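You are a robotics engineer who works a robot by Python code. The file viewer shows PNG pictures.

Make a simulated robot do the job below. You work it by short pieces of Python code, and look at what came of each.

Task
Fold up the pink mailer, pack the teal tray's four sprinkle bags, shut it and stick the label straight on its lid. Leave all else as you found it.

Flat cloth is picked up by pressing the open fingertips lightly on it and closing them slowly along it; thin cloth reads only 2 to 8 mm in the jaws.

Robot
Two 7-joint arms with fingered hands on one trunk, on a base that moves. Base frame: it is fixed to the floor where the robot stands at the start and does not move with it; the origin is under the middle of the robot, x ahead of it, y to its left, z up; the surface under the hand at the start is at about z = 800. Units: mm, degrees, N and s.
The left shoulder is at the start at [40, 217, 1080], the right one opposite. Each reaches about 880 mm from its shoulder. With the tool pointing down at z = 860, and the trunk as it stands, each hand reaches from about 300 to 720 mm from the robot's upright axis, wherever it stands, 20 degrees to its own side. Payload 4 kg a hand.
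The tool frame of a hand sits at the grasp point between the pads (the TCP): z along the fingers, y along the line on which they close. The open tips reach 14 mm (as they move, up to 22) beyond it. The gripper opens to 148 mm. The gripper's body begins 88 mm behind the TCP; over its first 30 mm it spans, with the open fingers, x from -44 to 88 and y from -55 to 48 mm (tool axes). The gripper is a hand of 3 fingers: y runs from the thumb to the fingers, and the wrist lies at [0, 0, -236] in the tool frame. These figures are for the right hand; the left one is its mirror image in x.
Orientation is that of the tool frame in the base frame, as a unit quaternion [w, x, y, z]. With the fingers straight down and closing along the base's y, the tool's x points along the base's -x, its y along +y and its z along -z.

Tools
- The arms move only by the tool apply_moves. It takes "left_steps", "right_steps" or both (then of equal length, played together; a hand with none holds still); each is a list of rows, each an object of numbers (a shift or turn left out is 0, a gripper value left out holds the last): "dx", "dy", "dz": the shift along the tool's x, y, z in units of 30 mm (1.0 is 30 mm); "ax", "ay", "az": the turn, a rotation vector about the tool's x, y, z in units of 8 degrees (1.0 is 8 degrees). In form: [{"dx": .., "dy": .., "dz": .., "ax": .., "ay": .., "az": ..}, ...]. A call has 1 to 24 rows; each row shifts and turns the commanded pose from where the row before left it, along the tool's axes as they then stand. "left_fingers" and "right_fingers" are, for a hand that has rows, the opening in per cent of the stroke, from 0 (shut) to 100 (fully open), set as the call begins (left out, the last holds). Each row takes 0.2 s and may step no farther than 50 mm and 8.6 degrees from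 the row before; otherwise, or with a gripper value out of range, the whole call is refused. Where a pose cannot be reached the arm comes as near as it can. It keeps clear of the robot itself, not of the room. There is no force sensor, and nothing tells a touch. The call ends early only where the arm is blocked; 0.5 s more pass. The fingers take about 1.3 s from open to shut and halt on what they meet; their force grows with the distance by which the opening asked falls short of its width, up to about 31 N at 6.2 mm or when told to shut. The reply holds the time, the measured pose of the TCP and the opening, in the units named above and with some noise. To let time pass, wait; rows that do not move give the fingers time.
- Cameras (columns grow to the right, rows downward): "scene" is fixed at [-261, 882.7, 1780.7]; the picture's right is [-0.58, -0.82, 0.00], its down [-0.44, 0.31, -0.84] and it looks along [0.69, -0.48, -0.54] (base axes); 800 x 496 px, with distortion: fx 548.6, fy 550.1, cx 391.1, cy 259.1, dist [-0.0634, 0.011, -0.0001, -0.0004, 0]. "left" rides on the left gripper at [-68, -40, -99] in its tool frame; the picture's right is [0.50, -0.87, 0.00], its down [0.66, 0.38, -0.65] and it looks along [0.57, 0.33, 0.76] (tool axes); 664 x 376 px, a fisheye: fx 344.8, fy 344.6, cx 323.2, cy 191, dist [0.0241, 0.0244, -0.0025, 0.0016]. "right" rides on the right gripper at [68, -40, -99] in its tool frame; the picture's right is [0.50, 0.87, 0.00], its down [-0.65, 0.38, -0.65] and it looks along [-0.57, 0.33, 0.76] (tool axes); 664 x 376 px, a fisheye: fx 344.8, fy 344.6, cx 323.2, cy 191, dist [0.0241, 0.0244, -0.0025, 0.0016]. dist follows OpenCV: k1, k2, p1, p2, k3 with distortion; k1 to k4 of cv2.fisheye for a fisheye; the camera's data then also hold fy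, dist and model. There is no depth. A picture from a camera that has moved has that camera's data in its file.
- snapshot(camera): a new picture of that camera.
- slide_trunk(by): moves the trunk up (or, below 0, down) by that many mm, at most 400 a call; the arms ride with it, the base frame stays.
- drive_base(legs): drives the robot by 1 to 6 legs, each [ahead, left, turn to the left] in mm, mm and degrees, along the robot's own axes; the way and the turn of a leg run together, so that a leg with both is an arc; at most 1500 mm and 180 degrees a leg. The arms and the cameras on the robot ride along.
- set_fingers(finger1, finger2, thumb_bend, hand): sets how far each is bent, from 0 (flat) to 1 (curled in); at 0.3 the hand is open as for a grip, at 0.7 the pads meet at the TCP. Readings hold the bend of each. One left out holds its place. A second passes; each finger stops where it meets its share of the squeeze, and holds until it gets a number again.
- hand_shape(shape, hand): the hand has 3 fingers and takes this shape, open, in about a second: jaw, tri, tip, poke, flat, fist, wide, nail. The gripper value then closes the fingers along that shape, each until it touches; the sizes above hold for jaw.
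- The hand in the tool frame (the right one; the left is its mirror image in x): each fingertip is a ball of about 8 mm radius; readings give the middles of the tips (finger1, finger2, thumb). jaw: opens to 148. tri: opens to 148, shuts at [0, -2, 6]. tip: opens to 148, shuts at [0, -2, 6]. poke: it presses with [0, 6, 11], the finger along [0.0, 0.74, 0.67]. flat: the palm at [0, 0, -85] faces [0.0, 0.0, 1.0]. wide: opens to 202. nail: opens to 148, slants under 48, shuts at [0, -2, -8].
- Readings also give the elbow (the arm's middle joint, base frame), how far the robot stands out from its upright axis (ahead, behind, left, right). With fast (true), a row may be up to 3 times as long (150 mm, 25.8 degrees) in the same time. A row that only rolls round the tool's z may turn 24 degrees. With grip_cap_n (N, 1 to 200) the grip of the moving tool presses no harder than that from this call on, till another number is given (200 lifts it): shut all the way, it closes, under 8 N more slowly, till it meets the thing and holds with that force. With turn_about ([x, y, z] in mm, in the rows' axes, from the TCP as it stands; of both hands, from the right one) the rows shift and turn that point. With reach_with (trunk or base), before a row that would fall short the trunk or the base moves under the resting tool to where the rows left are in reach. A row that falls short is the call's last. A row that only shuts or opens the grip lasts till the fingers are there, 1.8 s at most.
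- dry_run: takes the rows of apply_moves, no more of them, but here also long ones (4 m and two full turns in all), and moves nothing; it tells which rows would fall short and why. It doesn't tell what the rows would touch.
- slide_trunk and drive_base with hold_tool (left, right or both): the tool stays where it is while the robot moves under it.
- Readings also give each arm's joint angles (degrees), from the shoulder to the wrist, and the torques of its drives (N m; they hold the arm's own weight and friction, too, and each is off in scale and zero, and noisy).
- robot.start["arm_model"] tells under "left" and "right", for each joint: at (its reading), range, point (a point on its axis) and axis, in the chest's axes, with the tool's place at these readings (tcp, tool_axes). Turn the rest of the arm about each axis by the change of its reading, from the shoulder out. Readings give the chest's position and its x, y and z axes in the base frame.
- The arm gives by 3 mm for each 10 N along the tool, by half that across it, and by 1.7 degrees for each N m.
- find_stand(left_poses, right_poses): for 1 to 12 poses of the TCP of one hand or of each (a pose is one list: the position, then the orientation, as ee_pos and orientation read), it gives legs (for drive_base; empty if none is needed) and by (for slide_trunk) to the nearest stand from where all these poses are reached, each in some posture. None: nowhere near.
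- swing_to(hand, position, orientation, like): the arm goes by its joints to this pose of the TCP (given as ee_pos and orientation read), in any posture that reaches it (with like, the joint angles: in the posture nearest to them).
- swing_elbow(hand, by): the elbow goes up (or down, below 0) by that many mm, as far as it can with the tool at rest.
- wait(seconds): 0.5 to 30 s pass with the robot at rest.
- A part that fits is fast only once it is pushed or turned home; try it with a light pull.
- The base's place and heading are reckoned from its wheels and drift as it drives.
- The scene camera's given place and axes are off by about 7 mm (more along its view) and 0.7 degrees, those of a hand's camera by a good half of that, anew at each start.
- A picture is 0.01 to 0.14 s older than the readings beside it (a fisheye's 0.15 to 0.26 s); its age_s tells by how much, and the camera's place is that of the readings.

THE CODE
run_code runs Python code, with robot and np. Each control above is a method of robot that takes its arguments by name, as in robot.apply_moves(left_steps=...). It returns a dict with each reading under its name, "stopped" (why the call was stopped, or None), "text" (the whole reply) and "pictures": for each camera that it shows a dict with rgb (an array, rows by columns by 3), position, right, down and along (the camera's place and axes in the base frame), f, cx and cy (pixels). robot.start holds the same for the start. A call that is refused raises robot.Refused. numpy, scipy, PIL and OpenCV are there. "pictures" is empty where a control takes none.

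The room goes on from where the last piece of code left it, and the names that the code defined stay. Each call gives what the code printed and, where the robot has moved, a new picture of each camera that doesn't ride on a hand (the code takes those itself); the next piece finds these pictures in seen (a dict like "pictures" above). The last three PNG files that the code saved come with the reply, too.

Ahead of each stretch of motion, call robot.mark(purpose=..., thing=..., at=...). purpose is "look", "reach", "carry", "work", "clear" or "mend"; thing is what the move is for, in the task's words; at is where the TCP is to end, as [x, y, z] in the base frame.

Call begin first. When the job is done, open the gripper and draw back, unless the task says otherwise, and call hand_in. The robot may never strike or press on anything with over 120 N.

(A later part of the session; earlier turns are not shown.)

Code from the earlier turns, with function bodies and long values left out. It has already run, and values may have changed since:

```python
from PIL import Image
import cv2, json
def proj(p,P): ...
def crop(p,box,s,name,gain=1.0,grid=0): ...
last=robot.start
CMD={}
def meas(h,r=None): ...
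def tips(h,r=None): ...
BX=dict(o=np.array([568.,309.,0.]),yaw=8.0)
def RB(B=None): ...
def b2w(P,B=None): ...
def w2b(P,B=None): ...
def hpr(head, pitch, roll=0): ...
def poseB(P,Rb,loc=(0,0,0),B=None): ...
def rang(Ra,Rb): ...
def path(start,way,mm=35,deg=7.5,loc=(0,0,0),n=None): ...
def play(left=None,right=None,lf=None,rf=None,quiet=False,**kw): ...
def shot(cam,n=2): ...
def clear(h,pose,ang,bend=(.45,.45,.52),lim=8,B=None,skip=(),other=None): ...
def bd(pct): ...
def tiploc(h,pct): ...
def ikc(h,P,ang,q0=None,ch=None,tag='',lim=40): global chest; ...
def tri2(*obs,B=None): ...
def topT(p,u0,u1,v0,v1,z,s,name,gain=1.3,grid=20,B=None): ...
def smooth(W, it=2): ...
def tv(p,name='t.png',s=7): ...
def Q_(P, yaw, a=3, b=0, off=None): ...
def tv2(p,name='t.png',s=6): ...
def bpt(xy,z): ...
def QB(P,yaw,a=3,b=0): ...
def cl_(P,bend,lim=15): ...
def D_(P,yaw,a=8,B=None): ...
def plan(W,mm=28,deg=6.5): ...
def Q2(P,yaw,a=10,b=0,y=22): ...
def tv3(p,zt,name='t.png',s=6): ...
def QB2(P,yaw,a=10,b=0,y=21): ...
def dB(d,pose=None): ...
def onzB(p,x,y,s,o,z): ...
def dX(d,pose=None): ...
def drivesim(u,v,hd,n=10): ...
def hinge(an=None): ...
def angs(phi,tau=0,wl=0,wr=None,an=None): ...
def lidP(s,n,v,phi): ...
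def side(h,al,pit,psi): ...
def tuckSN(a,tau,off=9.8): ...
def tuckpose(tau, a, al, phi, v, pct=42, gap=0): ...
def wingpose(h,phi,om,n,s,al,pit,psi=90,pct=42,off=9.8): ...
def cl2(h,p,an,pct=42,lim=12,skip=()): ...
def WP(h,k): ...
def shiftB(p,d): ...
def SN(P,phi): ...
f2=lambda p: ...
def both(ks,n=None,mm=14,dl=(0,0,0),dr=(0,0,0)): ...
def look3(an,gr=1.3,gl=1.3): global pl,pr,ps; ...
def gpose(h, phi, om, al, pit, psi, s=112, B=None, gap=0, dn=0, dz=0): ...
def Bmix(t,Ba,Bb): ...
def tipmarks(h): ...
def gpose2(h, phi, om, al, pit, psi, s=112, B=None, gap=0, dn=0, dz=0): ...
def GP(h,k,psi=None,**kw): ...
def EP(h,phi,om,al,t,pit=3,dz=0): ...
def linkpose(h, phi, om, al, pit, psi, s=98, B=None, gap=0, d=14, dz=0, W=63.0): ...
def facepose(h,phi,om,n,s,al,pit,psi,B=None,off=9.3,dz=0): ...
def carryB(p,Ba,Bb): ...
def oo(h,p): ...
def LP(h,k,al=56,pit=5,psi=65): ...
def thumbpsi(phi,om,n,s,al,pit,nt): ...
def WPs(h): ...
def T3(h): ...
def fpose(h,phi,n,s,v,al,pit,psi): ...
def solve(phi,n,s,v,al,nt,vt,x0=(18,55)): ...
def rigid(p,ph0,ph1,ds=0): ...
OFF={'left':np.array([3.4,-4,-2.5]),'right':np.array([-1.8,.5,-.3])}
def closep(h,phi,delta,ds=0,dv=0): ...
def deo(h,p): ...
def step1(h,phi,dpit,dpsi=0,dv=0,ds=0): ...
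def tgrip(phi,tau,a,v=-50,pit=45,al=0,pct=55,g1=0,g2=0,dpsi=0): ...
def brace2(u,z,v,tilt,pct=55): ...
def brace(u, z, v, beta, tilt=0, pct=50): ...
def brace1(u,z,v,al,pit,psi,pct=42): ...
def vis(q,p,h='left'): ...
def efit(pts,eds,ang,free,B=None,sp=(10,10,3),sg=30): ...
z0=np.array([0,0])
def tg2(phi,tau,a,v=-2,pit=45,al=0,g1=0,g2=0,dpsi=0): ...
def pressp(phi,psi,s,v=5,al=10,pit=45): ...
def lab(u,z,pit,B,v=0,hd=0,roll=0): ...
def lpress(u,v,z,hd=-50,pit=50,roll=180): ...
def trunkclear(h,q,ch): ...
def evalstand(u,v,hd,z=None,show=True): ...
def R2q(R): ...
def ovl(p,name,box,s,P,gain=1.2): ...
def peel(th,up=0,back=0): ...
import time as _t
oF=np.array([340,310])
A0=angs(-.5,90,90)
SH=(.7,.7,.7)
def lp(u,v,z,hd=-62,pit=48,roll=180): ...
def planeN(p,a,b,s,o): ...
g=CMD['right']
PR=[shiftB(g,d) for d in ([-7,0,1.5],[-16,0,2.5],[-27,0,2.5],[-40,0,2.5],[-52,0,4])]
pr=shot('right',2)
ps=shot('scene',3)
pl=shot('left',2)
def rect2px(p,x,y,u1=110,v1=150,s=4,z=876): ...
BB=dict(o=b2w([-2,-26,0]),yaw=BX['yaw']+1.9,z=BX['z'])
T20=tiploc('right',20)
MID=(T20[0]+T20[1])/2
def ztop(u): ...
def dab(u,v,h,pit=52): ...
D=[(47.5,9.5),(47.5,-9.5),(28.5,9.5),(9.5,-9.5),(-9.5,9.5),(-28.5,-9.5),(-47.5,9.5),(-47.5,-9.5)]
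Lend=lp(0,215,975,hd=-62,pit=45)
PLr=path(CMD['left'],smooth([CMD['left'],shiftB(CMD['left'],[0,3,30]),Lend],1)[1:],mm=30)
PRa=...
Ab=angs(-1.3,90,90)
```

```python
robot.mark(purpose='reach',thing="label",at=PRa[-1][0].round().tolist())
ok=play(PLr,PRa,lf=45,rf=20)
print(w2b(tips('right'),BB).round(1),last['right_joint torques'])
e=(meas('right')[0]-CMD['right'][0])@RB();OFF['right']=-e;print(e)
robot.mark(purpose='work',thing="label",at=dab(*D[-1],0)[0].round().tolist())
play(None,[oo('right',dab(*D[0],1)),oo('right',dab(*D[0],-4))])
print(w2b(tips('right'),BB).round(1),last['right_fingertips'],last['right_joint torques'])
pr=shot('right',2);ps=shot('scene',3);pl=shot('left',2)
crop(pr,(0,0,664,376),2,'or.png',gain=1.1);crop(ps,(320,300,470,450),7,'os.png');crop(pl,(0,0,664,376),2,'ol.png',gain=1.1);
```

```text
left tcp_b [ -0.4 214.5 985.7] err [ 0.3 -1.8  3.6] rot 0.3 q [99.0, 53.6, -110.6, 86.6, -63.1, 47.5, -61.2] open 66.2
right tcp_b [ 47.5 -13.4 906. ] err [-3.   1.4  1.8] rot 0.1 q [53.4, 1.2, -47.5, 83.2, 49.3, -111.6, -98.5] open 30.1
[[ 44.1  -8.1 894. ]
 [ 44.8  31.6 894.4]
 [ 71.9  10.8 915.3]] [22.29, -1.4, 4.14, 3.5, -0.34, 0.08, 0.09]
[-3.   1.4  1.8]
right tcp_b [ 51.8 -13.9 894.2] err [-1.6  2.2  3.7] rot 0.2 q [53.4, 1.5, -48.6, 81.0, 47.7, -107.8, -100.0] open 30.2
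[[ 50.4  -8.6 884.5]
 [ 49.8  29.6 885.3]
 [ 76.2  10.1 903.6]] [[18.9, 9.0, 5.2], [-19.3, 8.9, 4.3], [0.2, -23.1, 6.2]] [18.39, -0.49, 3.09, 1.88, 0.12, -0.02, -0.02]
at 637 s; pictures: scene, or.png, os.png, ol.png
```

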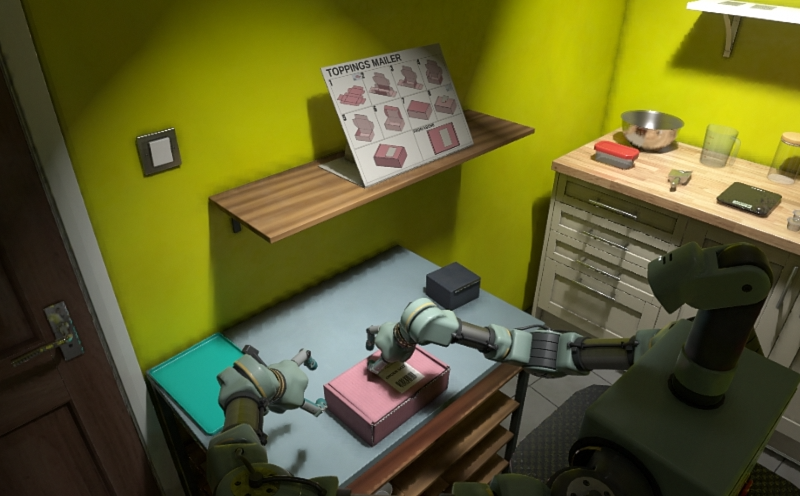

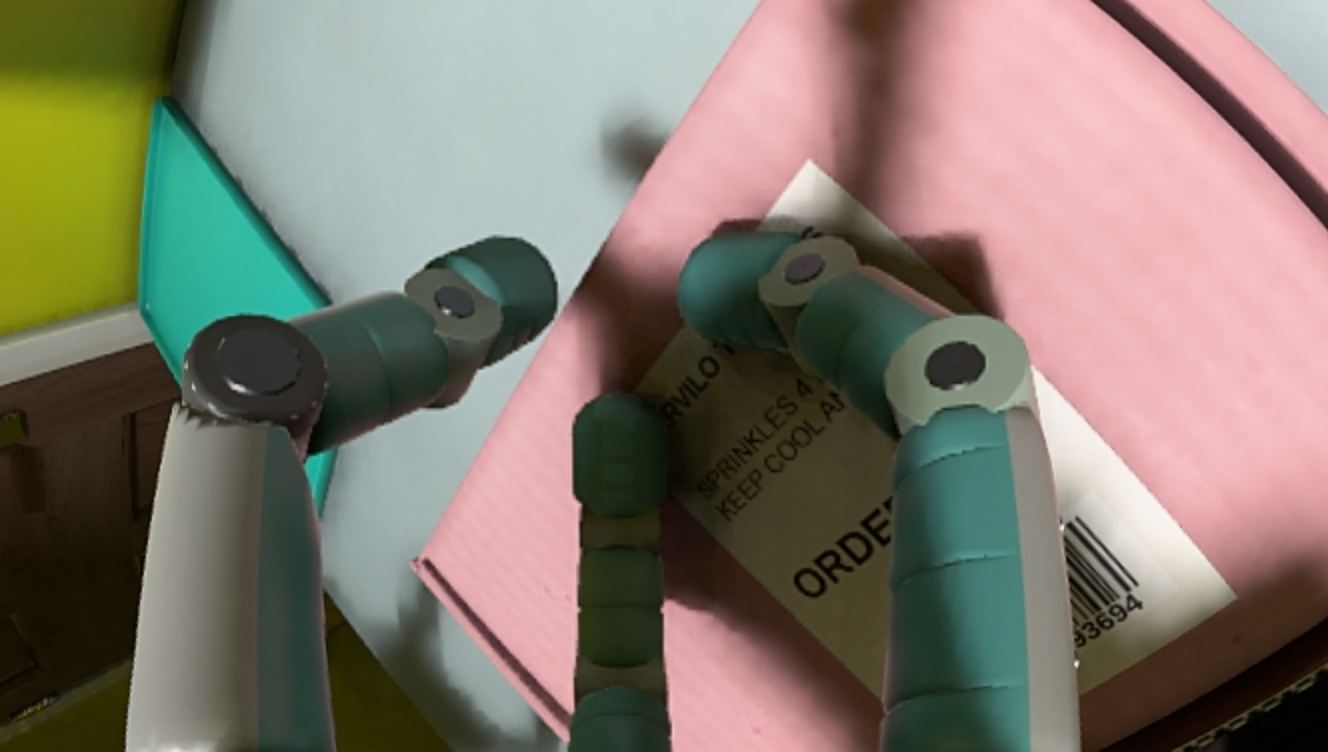

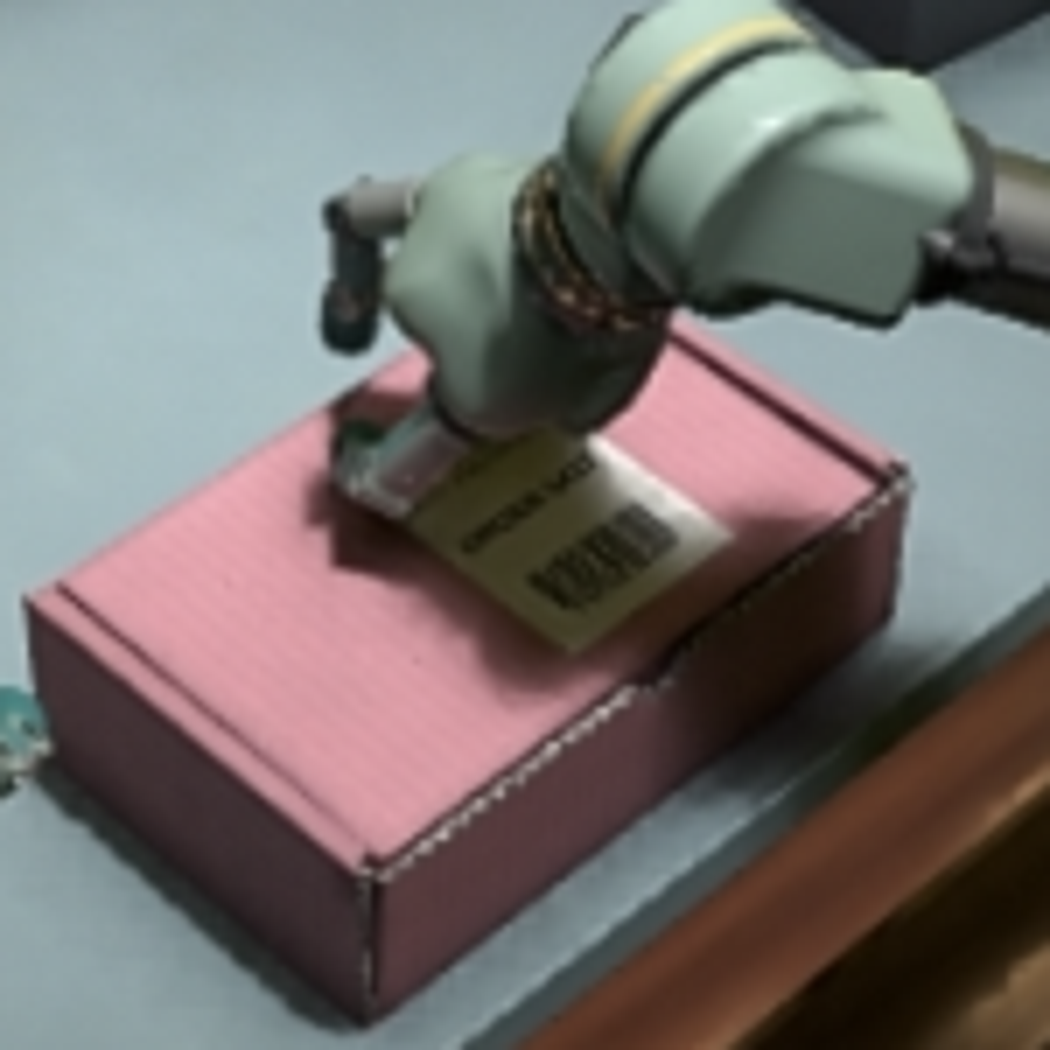

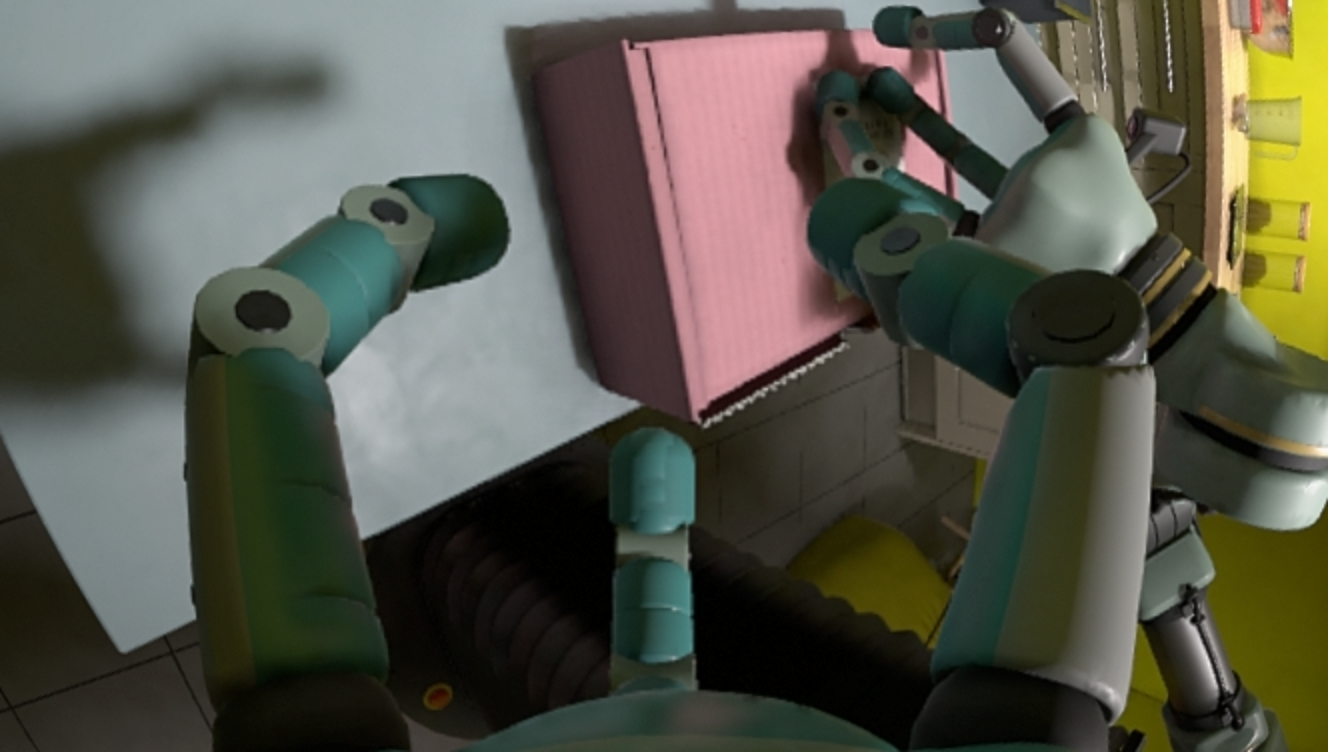

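```python
OFF['right']=np.array([1.,-1.8,-1.8])
def hop(a,b): return [dab(*a,9),dab(*b,11),dab(*b,2),dab(*b,-4.5),dab(*b,-4.5)]
robot.mark(purpose='work',thing="label",at=dab(*D[-1],0)[0].round().tolist())
for grp in ([1,2,3,4],[5,6,7]):
    PR=[oo('right',p) for i in grp for p in hop(D[i-1],D[i])]
    if not play(None,PR):break
    print(w2b(tips('right'),BB).round(1),last['right_fingertips'],last['right_joint torques'])
pr=shot('right',2);ps=shot('scene',3);pl=shot('left',2)
crop(pr,(0,0,664,376),2,'or.png',gain=1.1);crop(ps,(320,300,470,450),7,'os.png');crop(pl,(200,0,664,300),3,'ol.png',gain=1.1);
```

```text
right tcp_b [ -8.4 -16.6 892.4] err [-2.8  1.8  3.7] rot 0.5 q [46.7, 3.3, -48.4, 96.5, 51.4, -121.7, -90.5] open 30.4
[[ -9.8  -9.3 882.7]
 [-10.4  28.9 883.5]
 [ 15.9   9.5 901.9]] [[18.9, 9.0, 5.2], [-19.3, 8.9, 4.3], [0.2, -23.1, 6.2]] [14.83, -0.02, 2.78, 1.35, 0.44, 0.16, 0.03]
right tcp_b [-45.  -37.7 893. ] err [-2.2  1.   5.1] rot 0.1 q [41.3, 5.3, -46.1, 106.8, 54.5, -130.5, -86.6] open 30.1
[[-47.2 -29.1 883.4]
 [-47.8   9.1 884.1]
 [-21.4 -10.4 902.4]] [[18.9, 9.0, 5.2], [-19.3, 8.9, 4.3], [0.2, -23.1, 6.2]] [15.28, -0.58, 2.8, 1.75, 0.29, 0.04, 0.07]
at 645 s; pictures: scene, or.png, os.png, ol.png
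```

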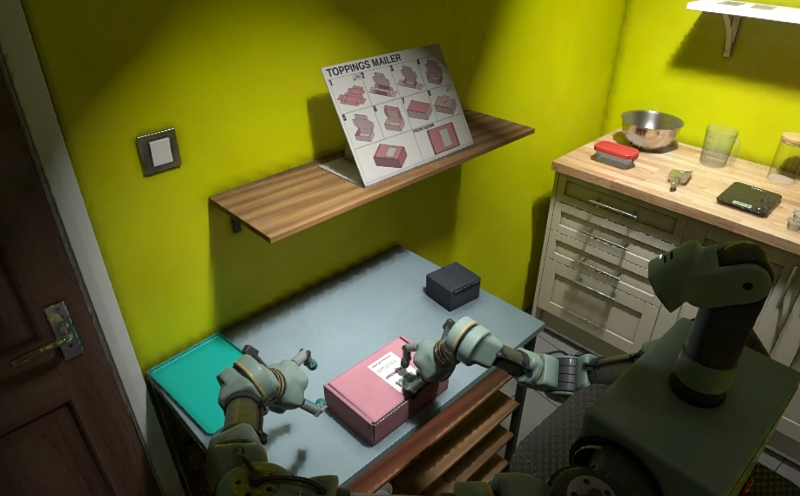

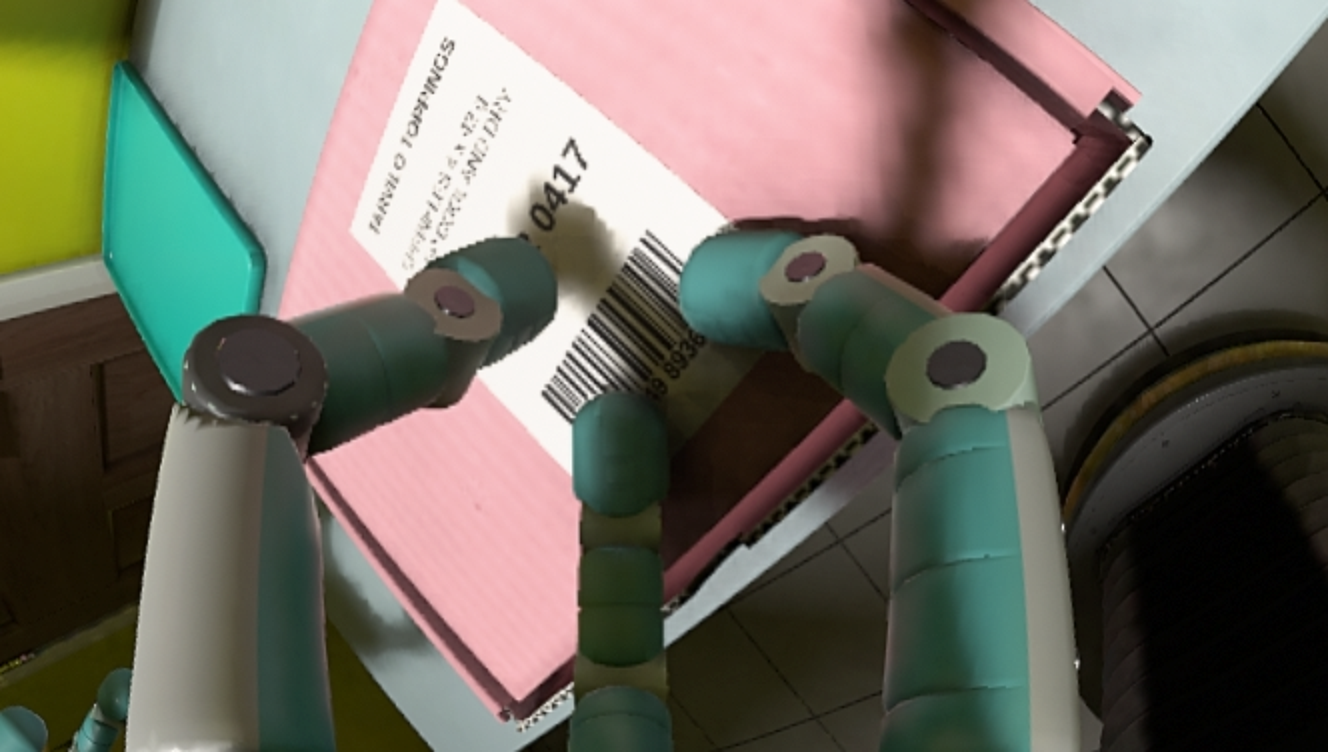

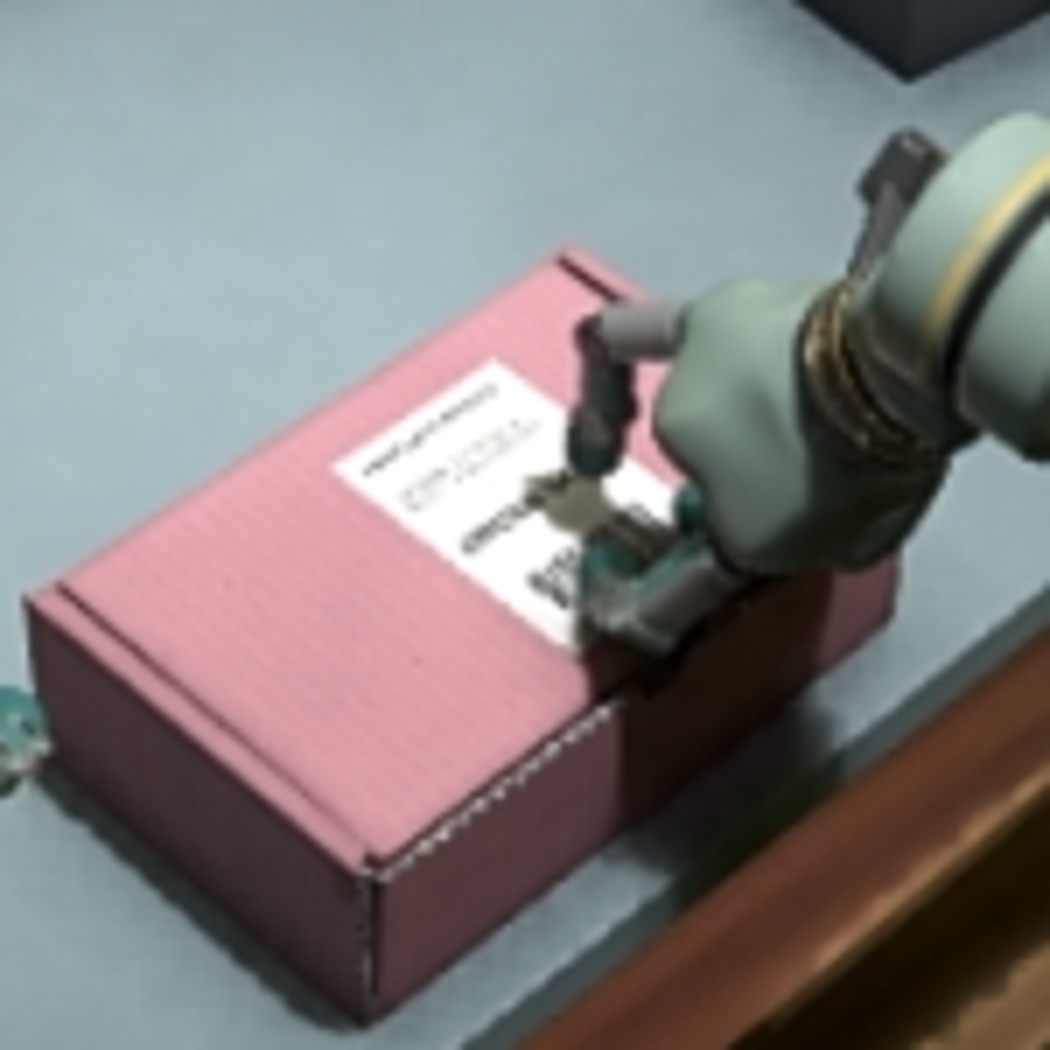

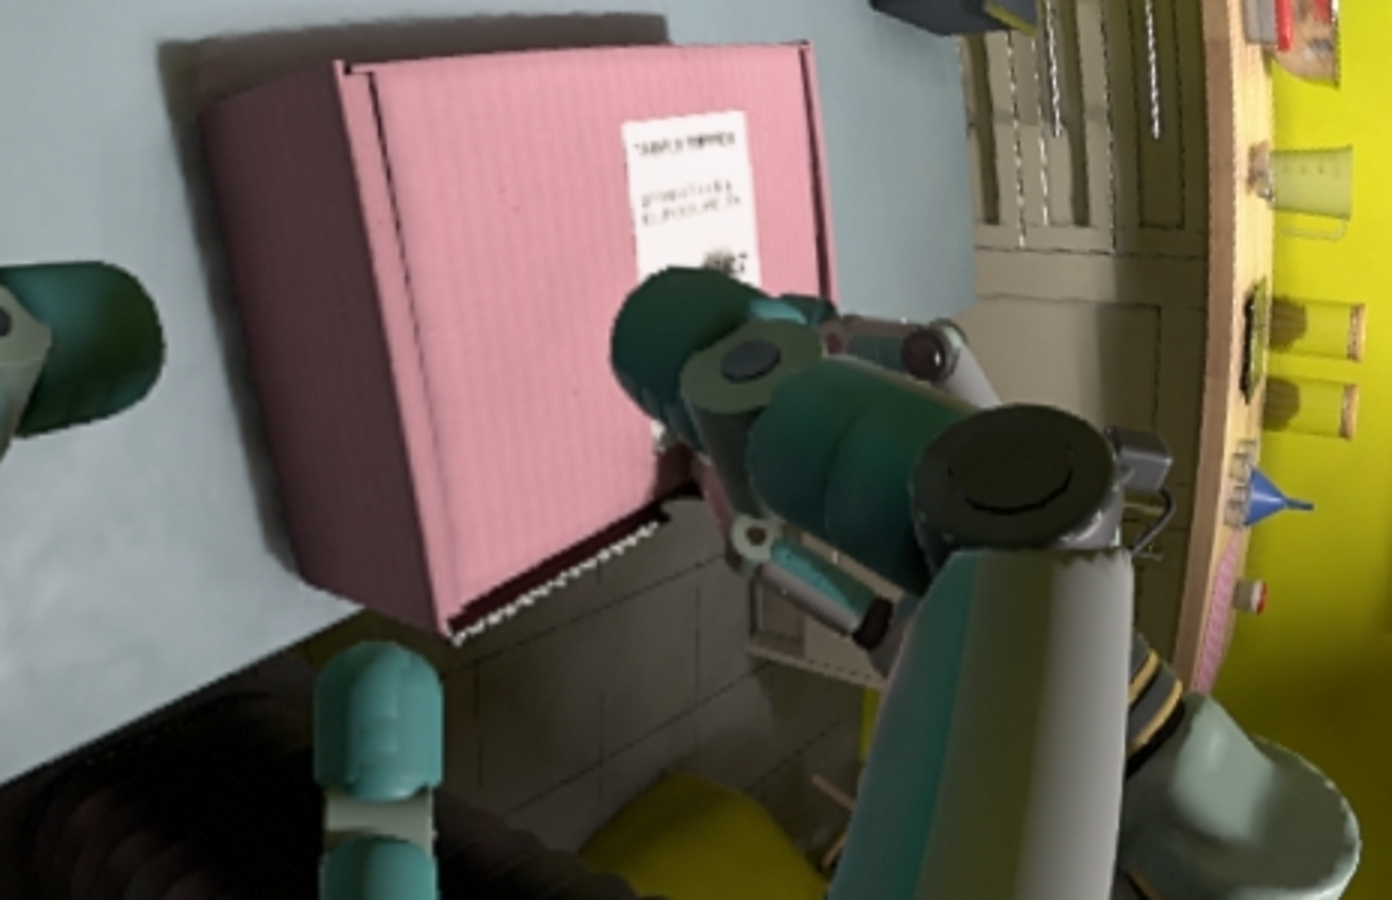

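```python
g=CMD['right']
Rend=shiftB(g,[-25,-190,125])
PRe=[shiftB(g,[0,0,14]),shiftB(g,[-2,-4,42]),shiftB(g,[-6,-20,72])]
PRf=path(PRe[-1],[shiftB(g,[-12,-70,102]),Rend],mm=36)
ikc('right',PRe+PRf,Ab)
robot.mark(purpose='clear',thing="pink mailer",at=Rend[0].round().tolist())
play(None,PRe)
prE=shot('right',3)
Lf=path(CMD['left'],[shiftB(CMD['left'],[-10,35,20])],n=len(PRf))
play(Lf,PRf,lf=100,rf=100,grip_cap_n=200)
_t.sleep(1.)
ps=shot('scene',8);pr=shot('right',2);pl=shot('left',2)
topT(prE,-110,110,-130,170,873,4,'c1.png',gain=1.05,B=BB);topT(ps,-110,110,-130,170,873,4,'c2.png',gain=1.05,B=BB);crop(ps,(130,240,560,470),3,'os.png');
```

```text
right 9 worst 0.0 marg 20 q4 106..124 [ 87.  50. -84. 124.  84. -99. -76.] elb [-317. -492. 1178.] {}
right tcp_b [-48.8 -56.6 960.5] err [0.1 2.  0.6] rot 0.3 q [42.5, -0.4, -34.2, 112.7, 70.1, -155.3, -79.6] open 30.1
left tcp_b [ -10.8  249.  1005.6] err [-0.1 -2.2  3.5] rot 0.3 q [100.9, 57.8, -110.0, 86.0, -62.8, 53.2, -66.3] open 147.2
right tcp_b [ -67.6 -229.9 1009.7] err [ 0.2 -1.3 -3.2] rot 0.4 q [54.6, 37.3, -38.8, 125.7, 95.1, -137.8, -75.8] open 147.5
at 648 s; pictures: scene, c1.png, c2.png, os.png
```

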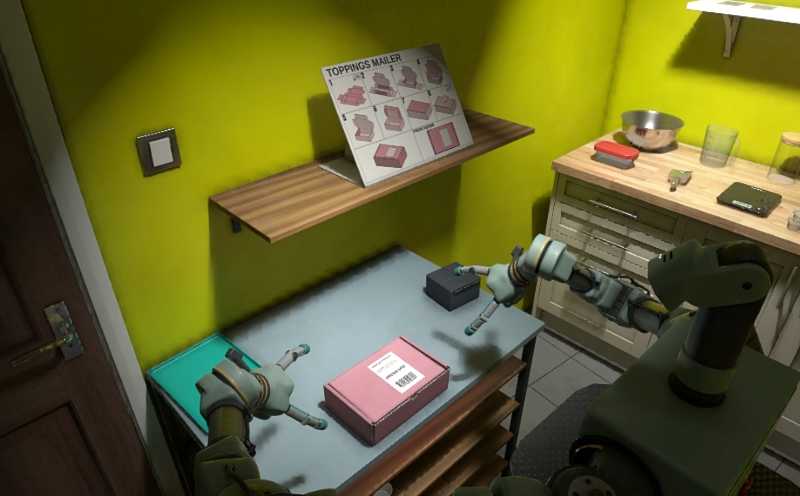

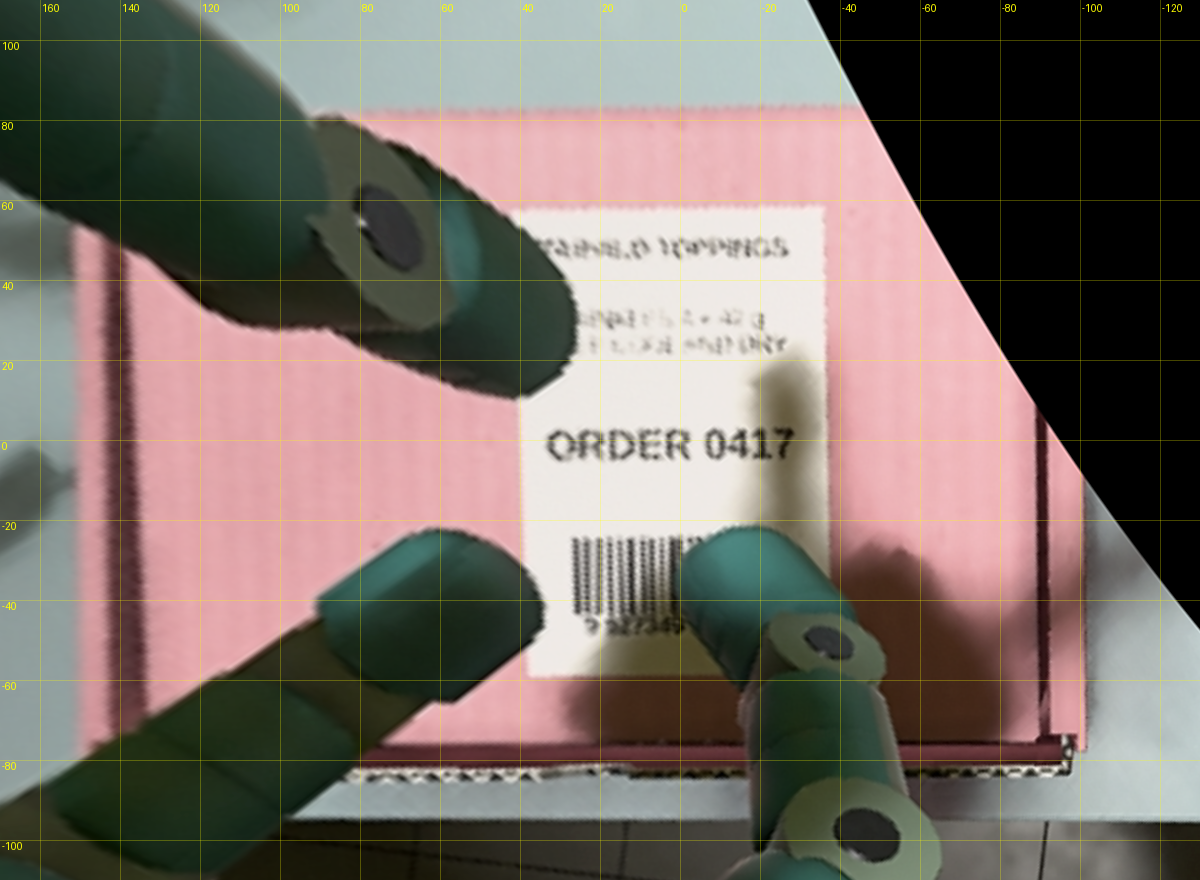

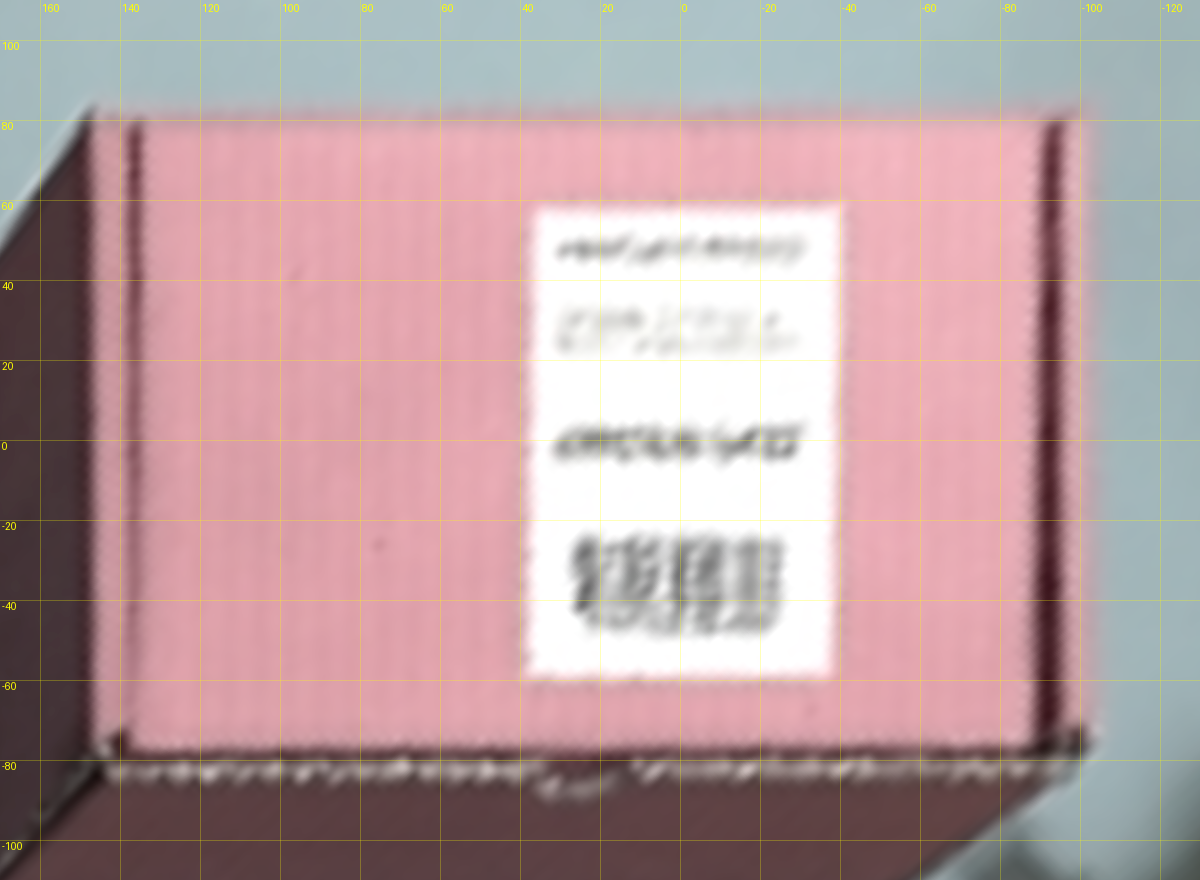

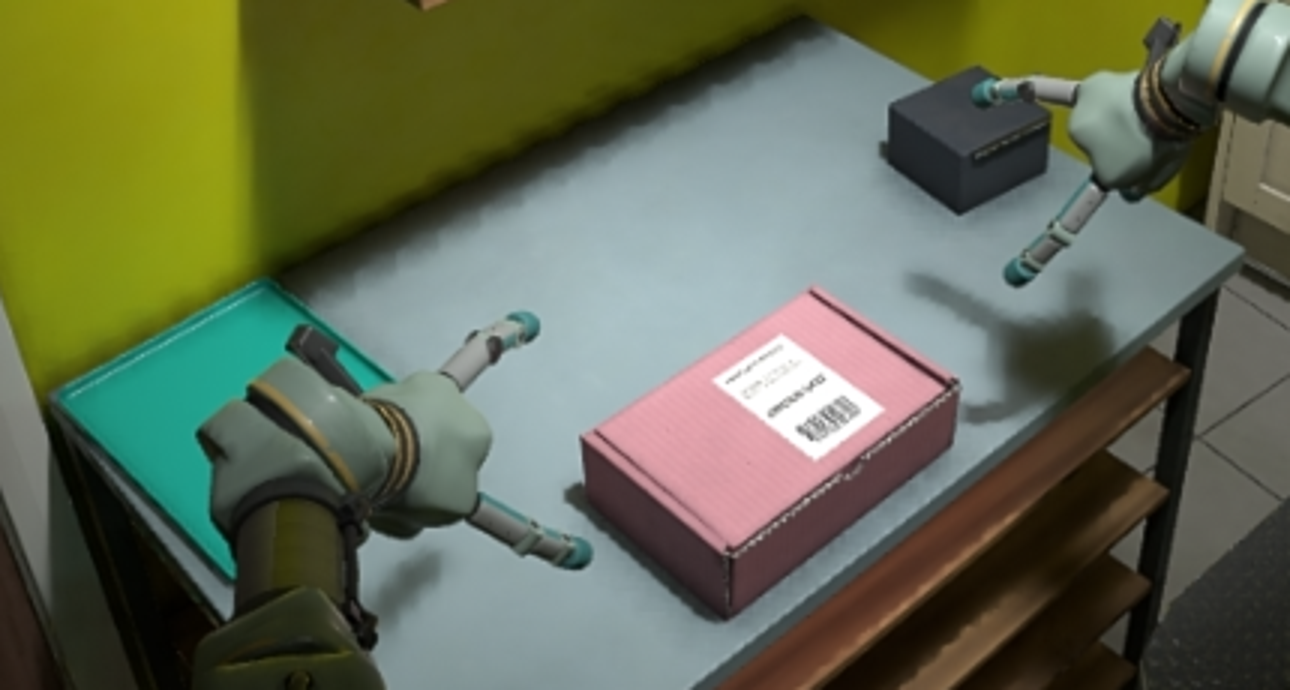

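```python
s0=robot.start['pictures']['scene']['rgb'];s1=ps['rgb']
def edges(im): return cv2.Canny(cv2.GaussianBlur(cv2.resize(im,None,fx=3,fy=3,interpolation=cv2.INTER_CUBIC),(7,7),0),25,60)>0
box=(130,30,560,450)
a=cv2.resize(s1,None,fx=3,fy=3,interpolation=cv2.INTER_CUBIC).copy();a[edges(s0)]=(255,0,0)
Image.fromarray(a[box[1]*3:box[3]*3,box[0]*3:box[2]*3]).save('c1.png')
Image.fromarray(np.vstack([s0,s1])).resize((1200,1488)).save('c2.png')
print(clear('left',meas('left'),Ab,bd(100),lim=120),{k:v for k,v in clear('right',meas('right'),Ab,bd(100),lim=90).items()})
```

```text
{} {}
at 648 s; pictures: c1.png, c2.png
```

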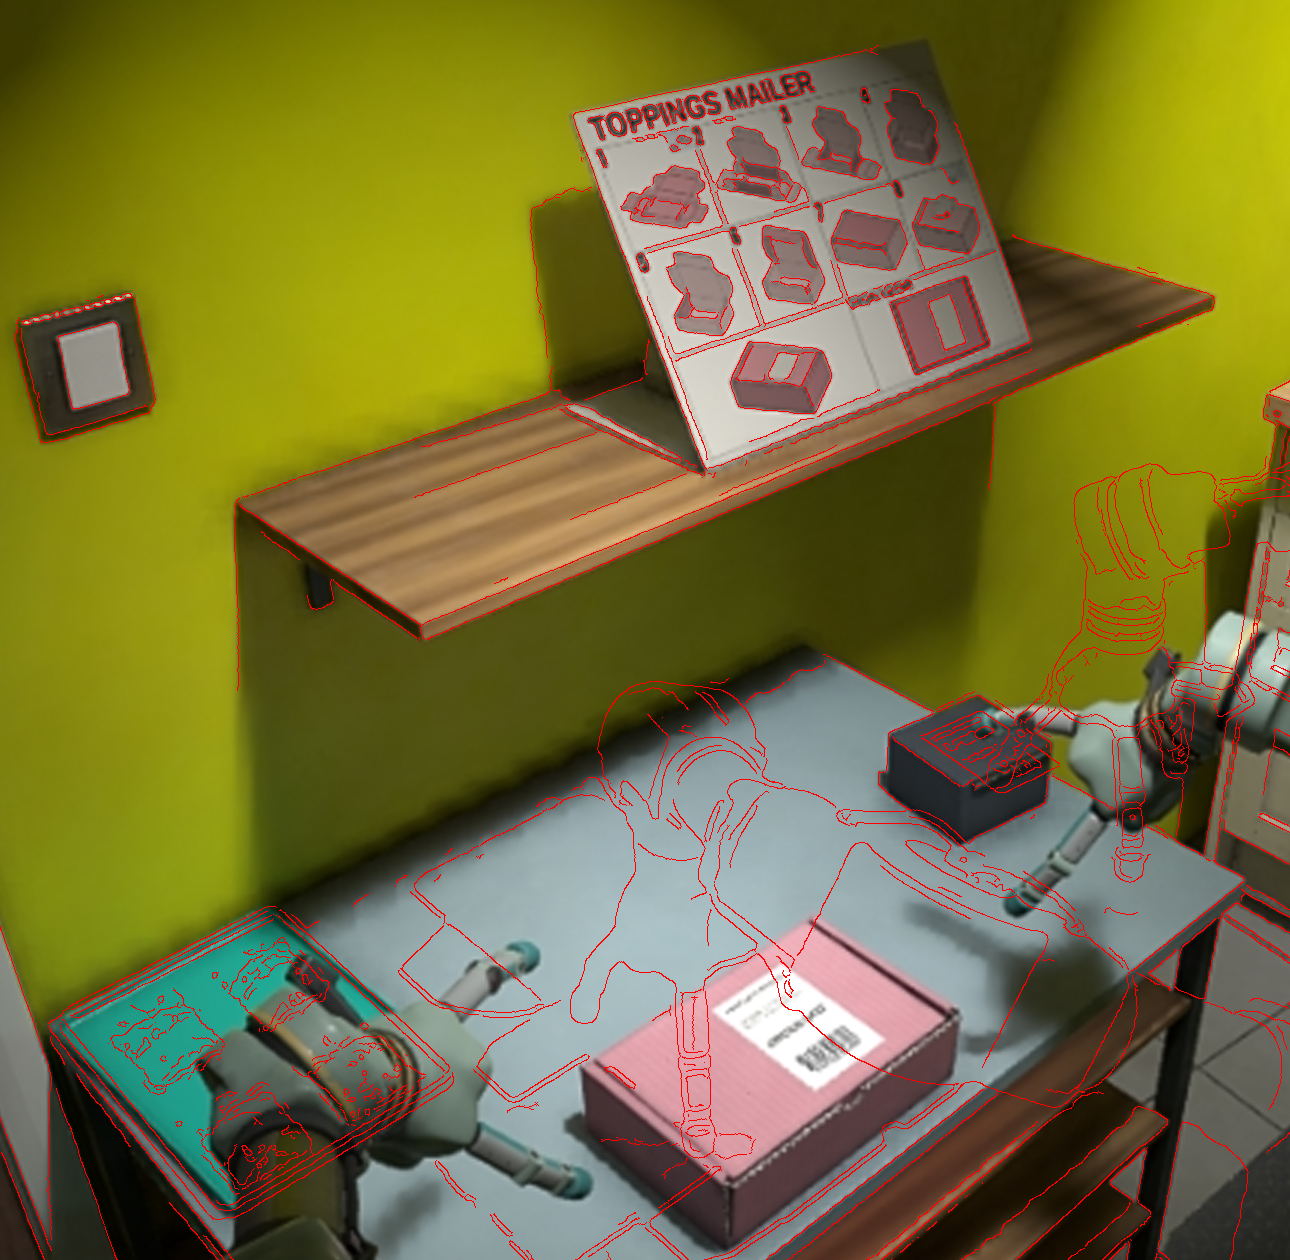

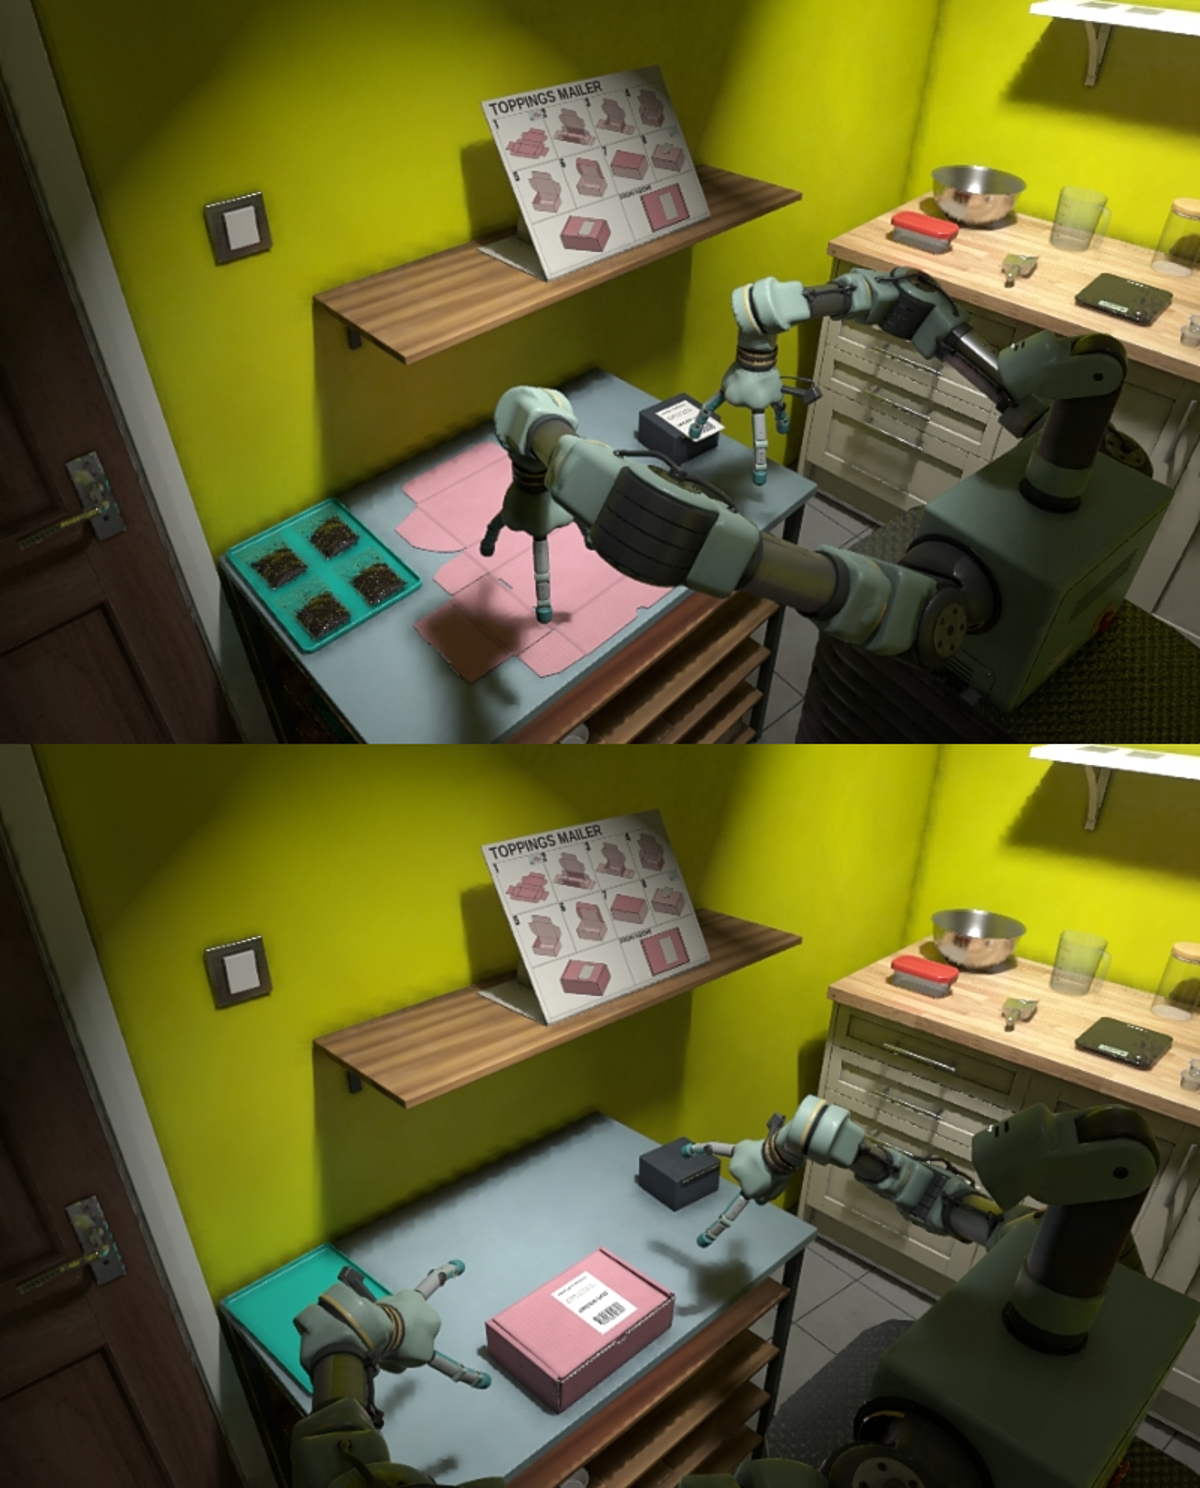

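Request:
hand_in()

```text
Handed in.
```

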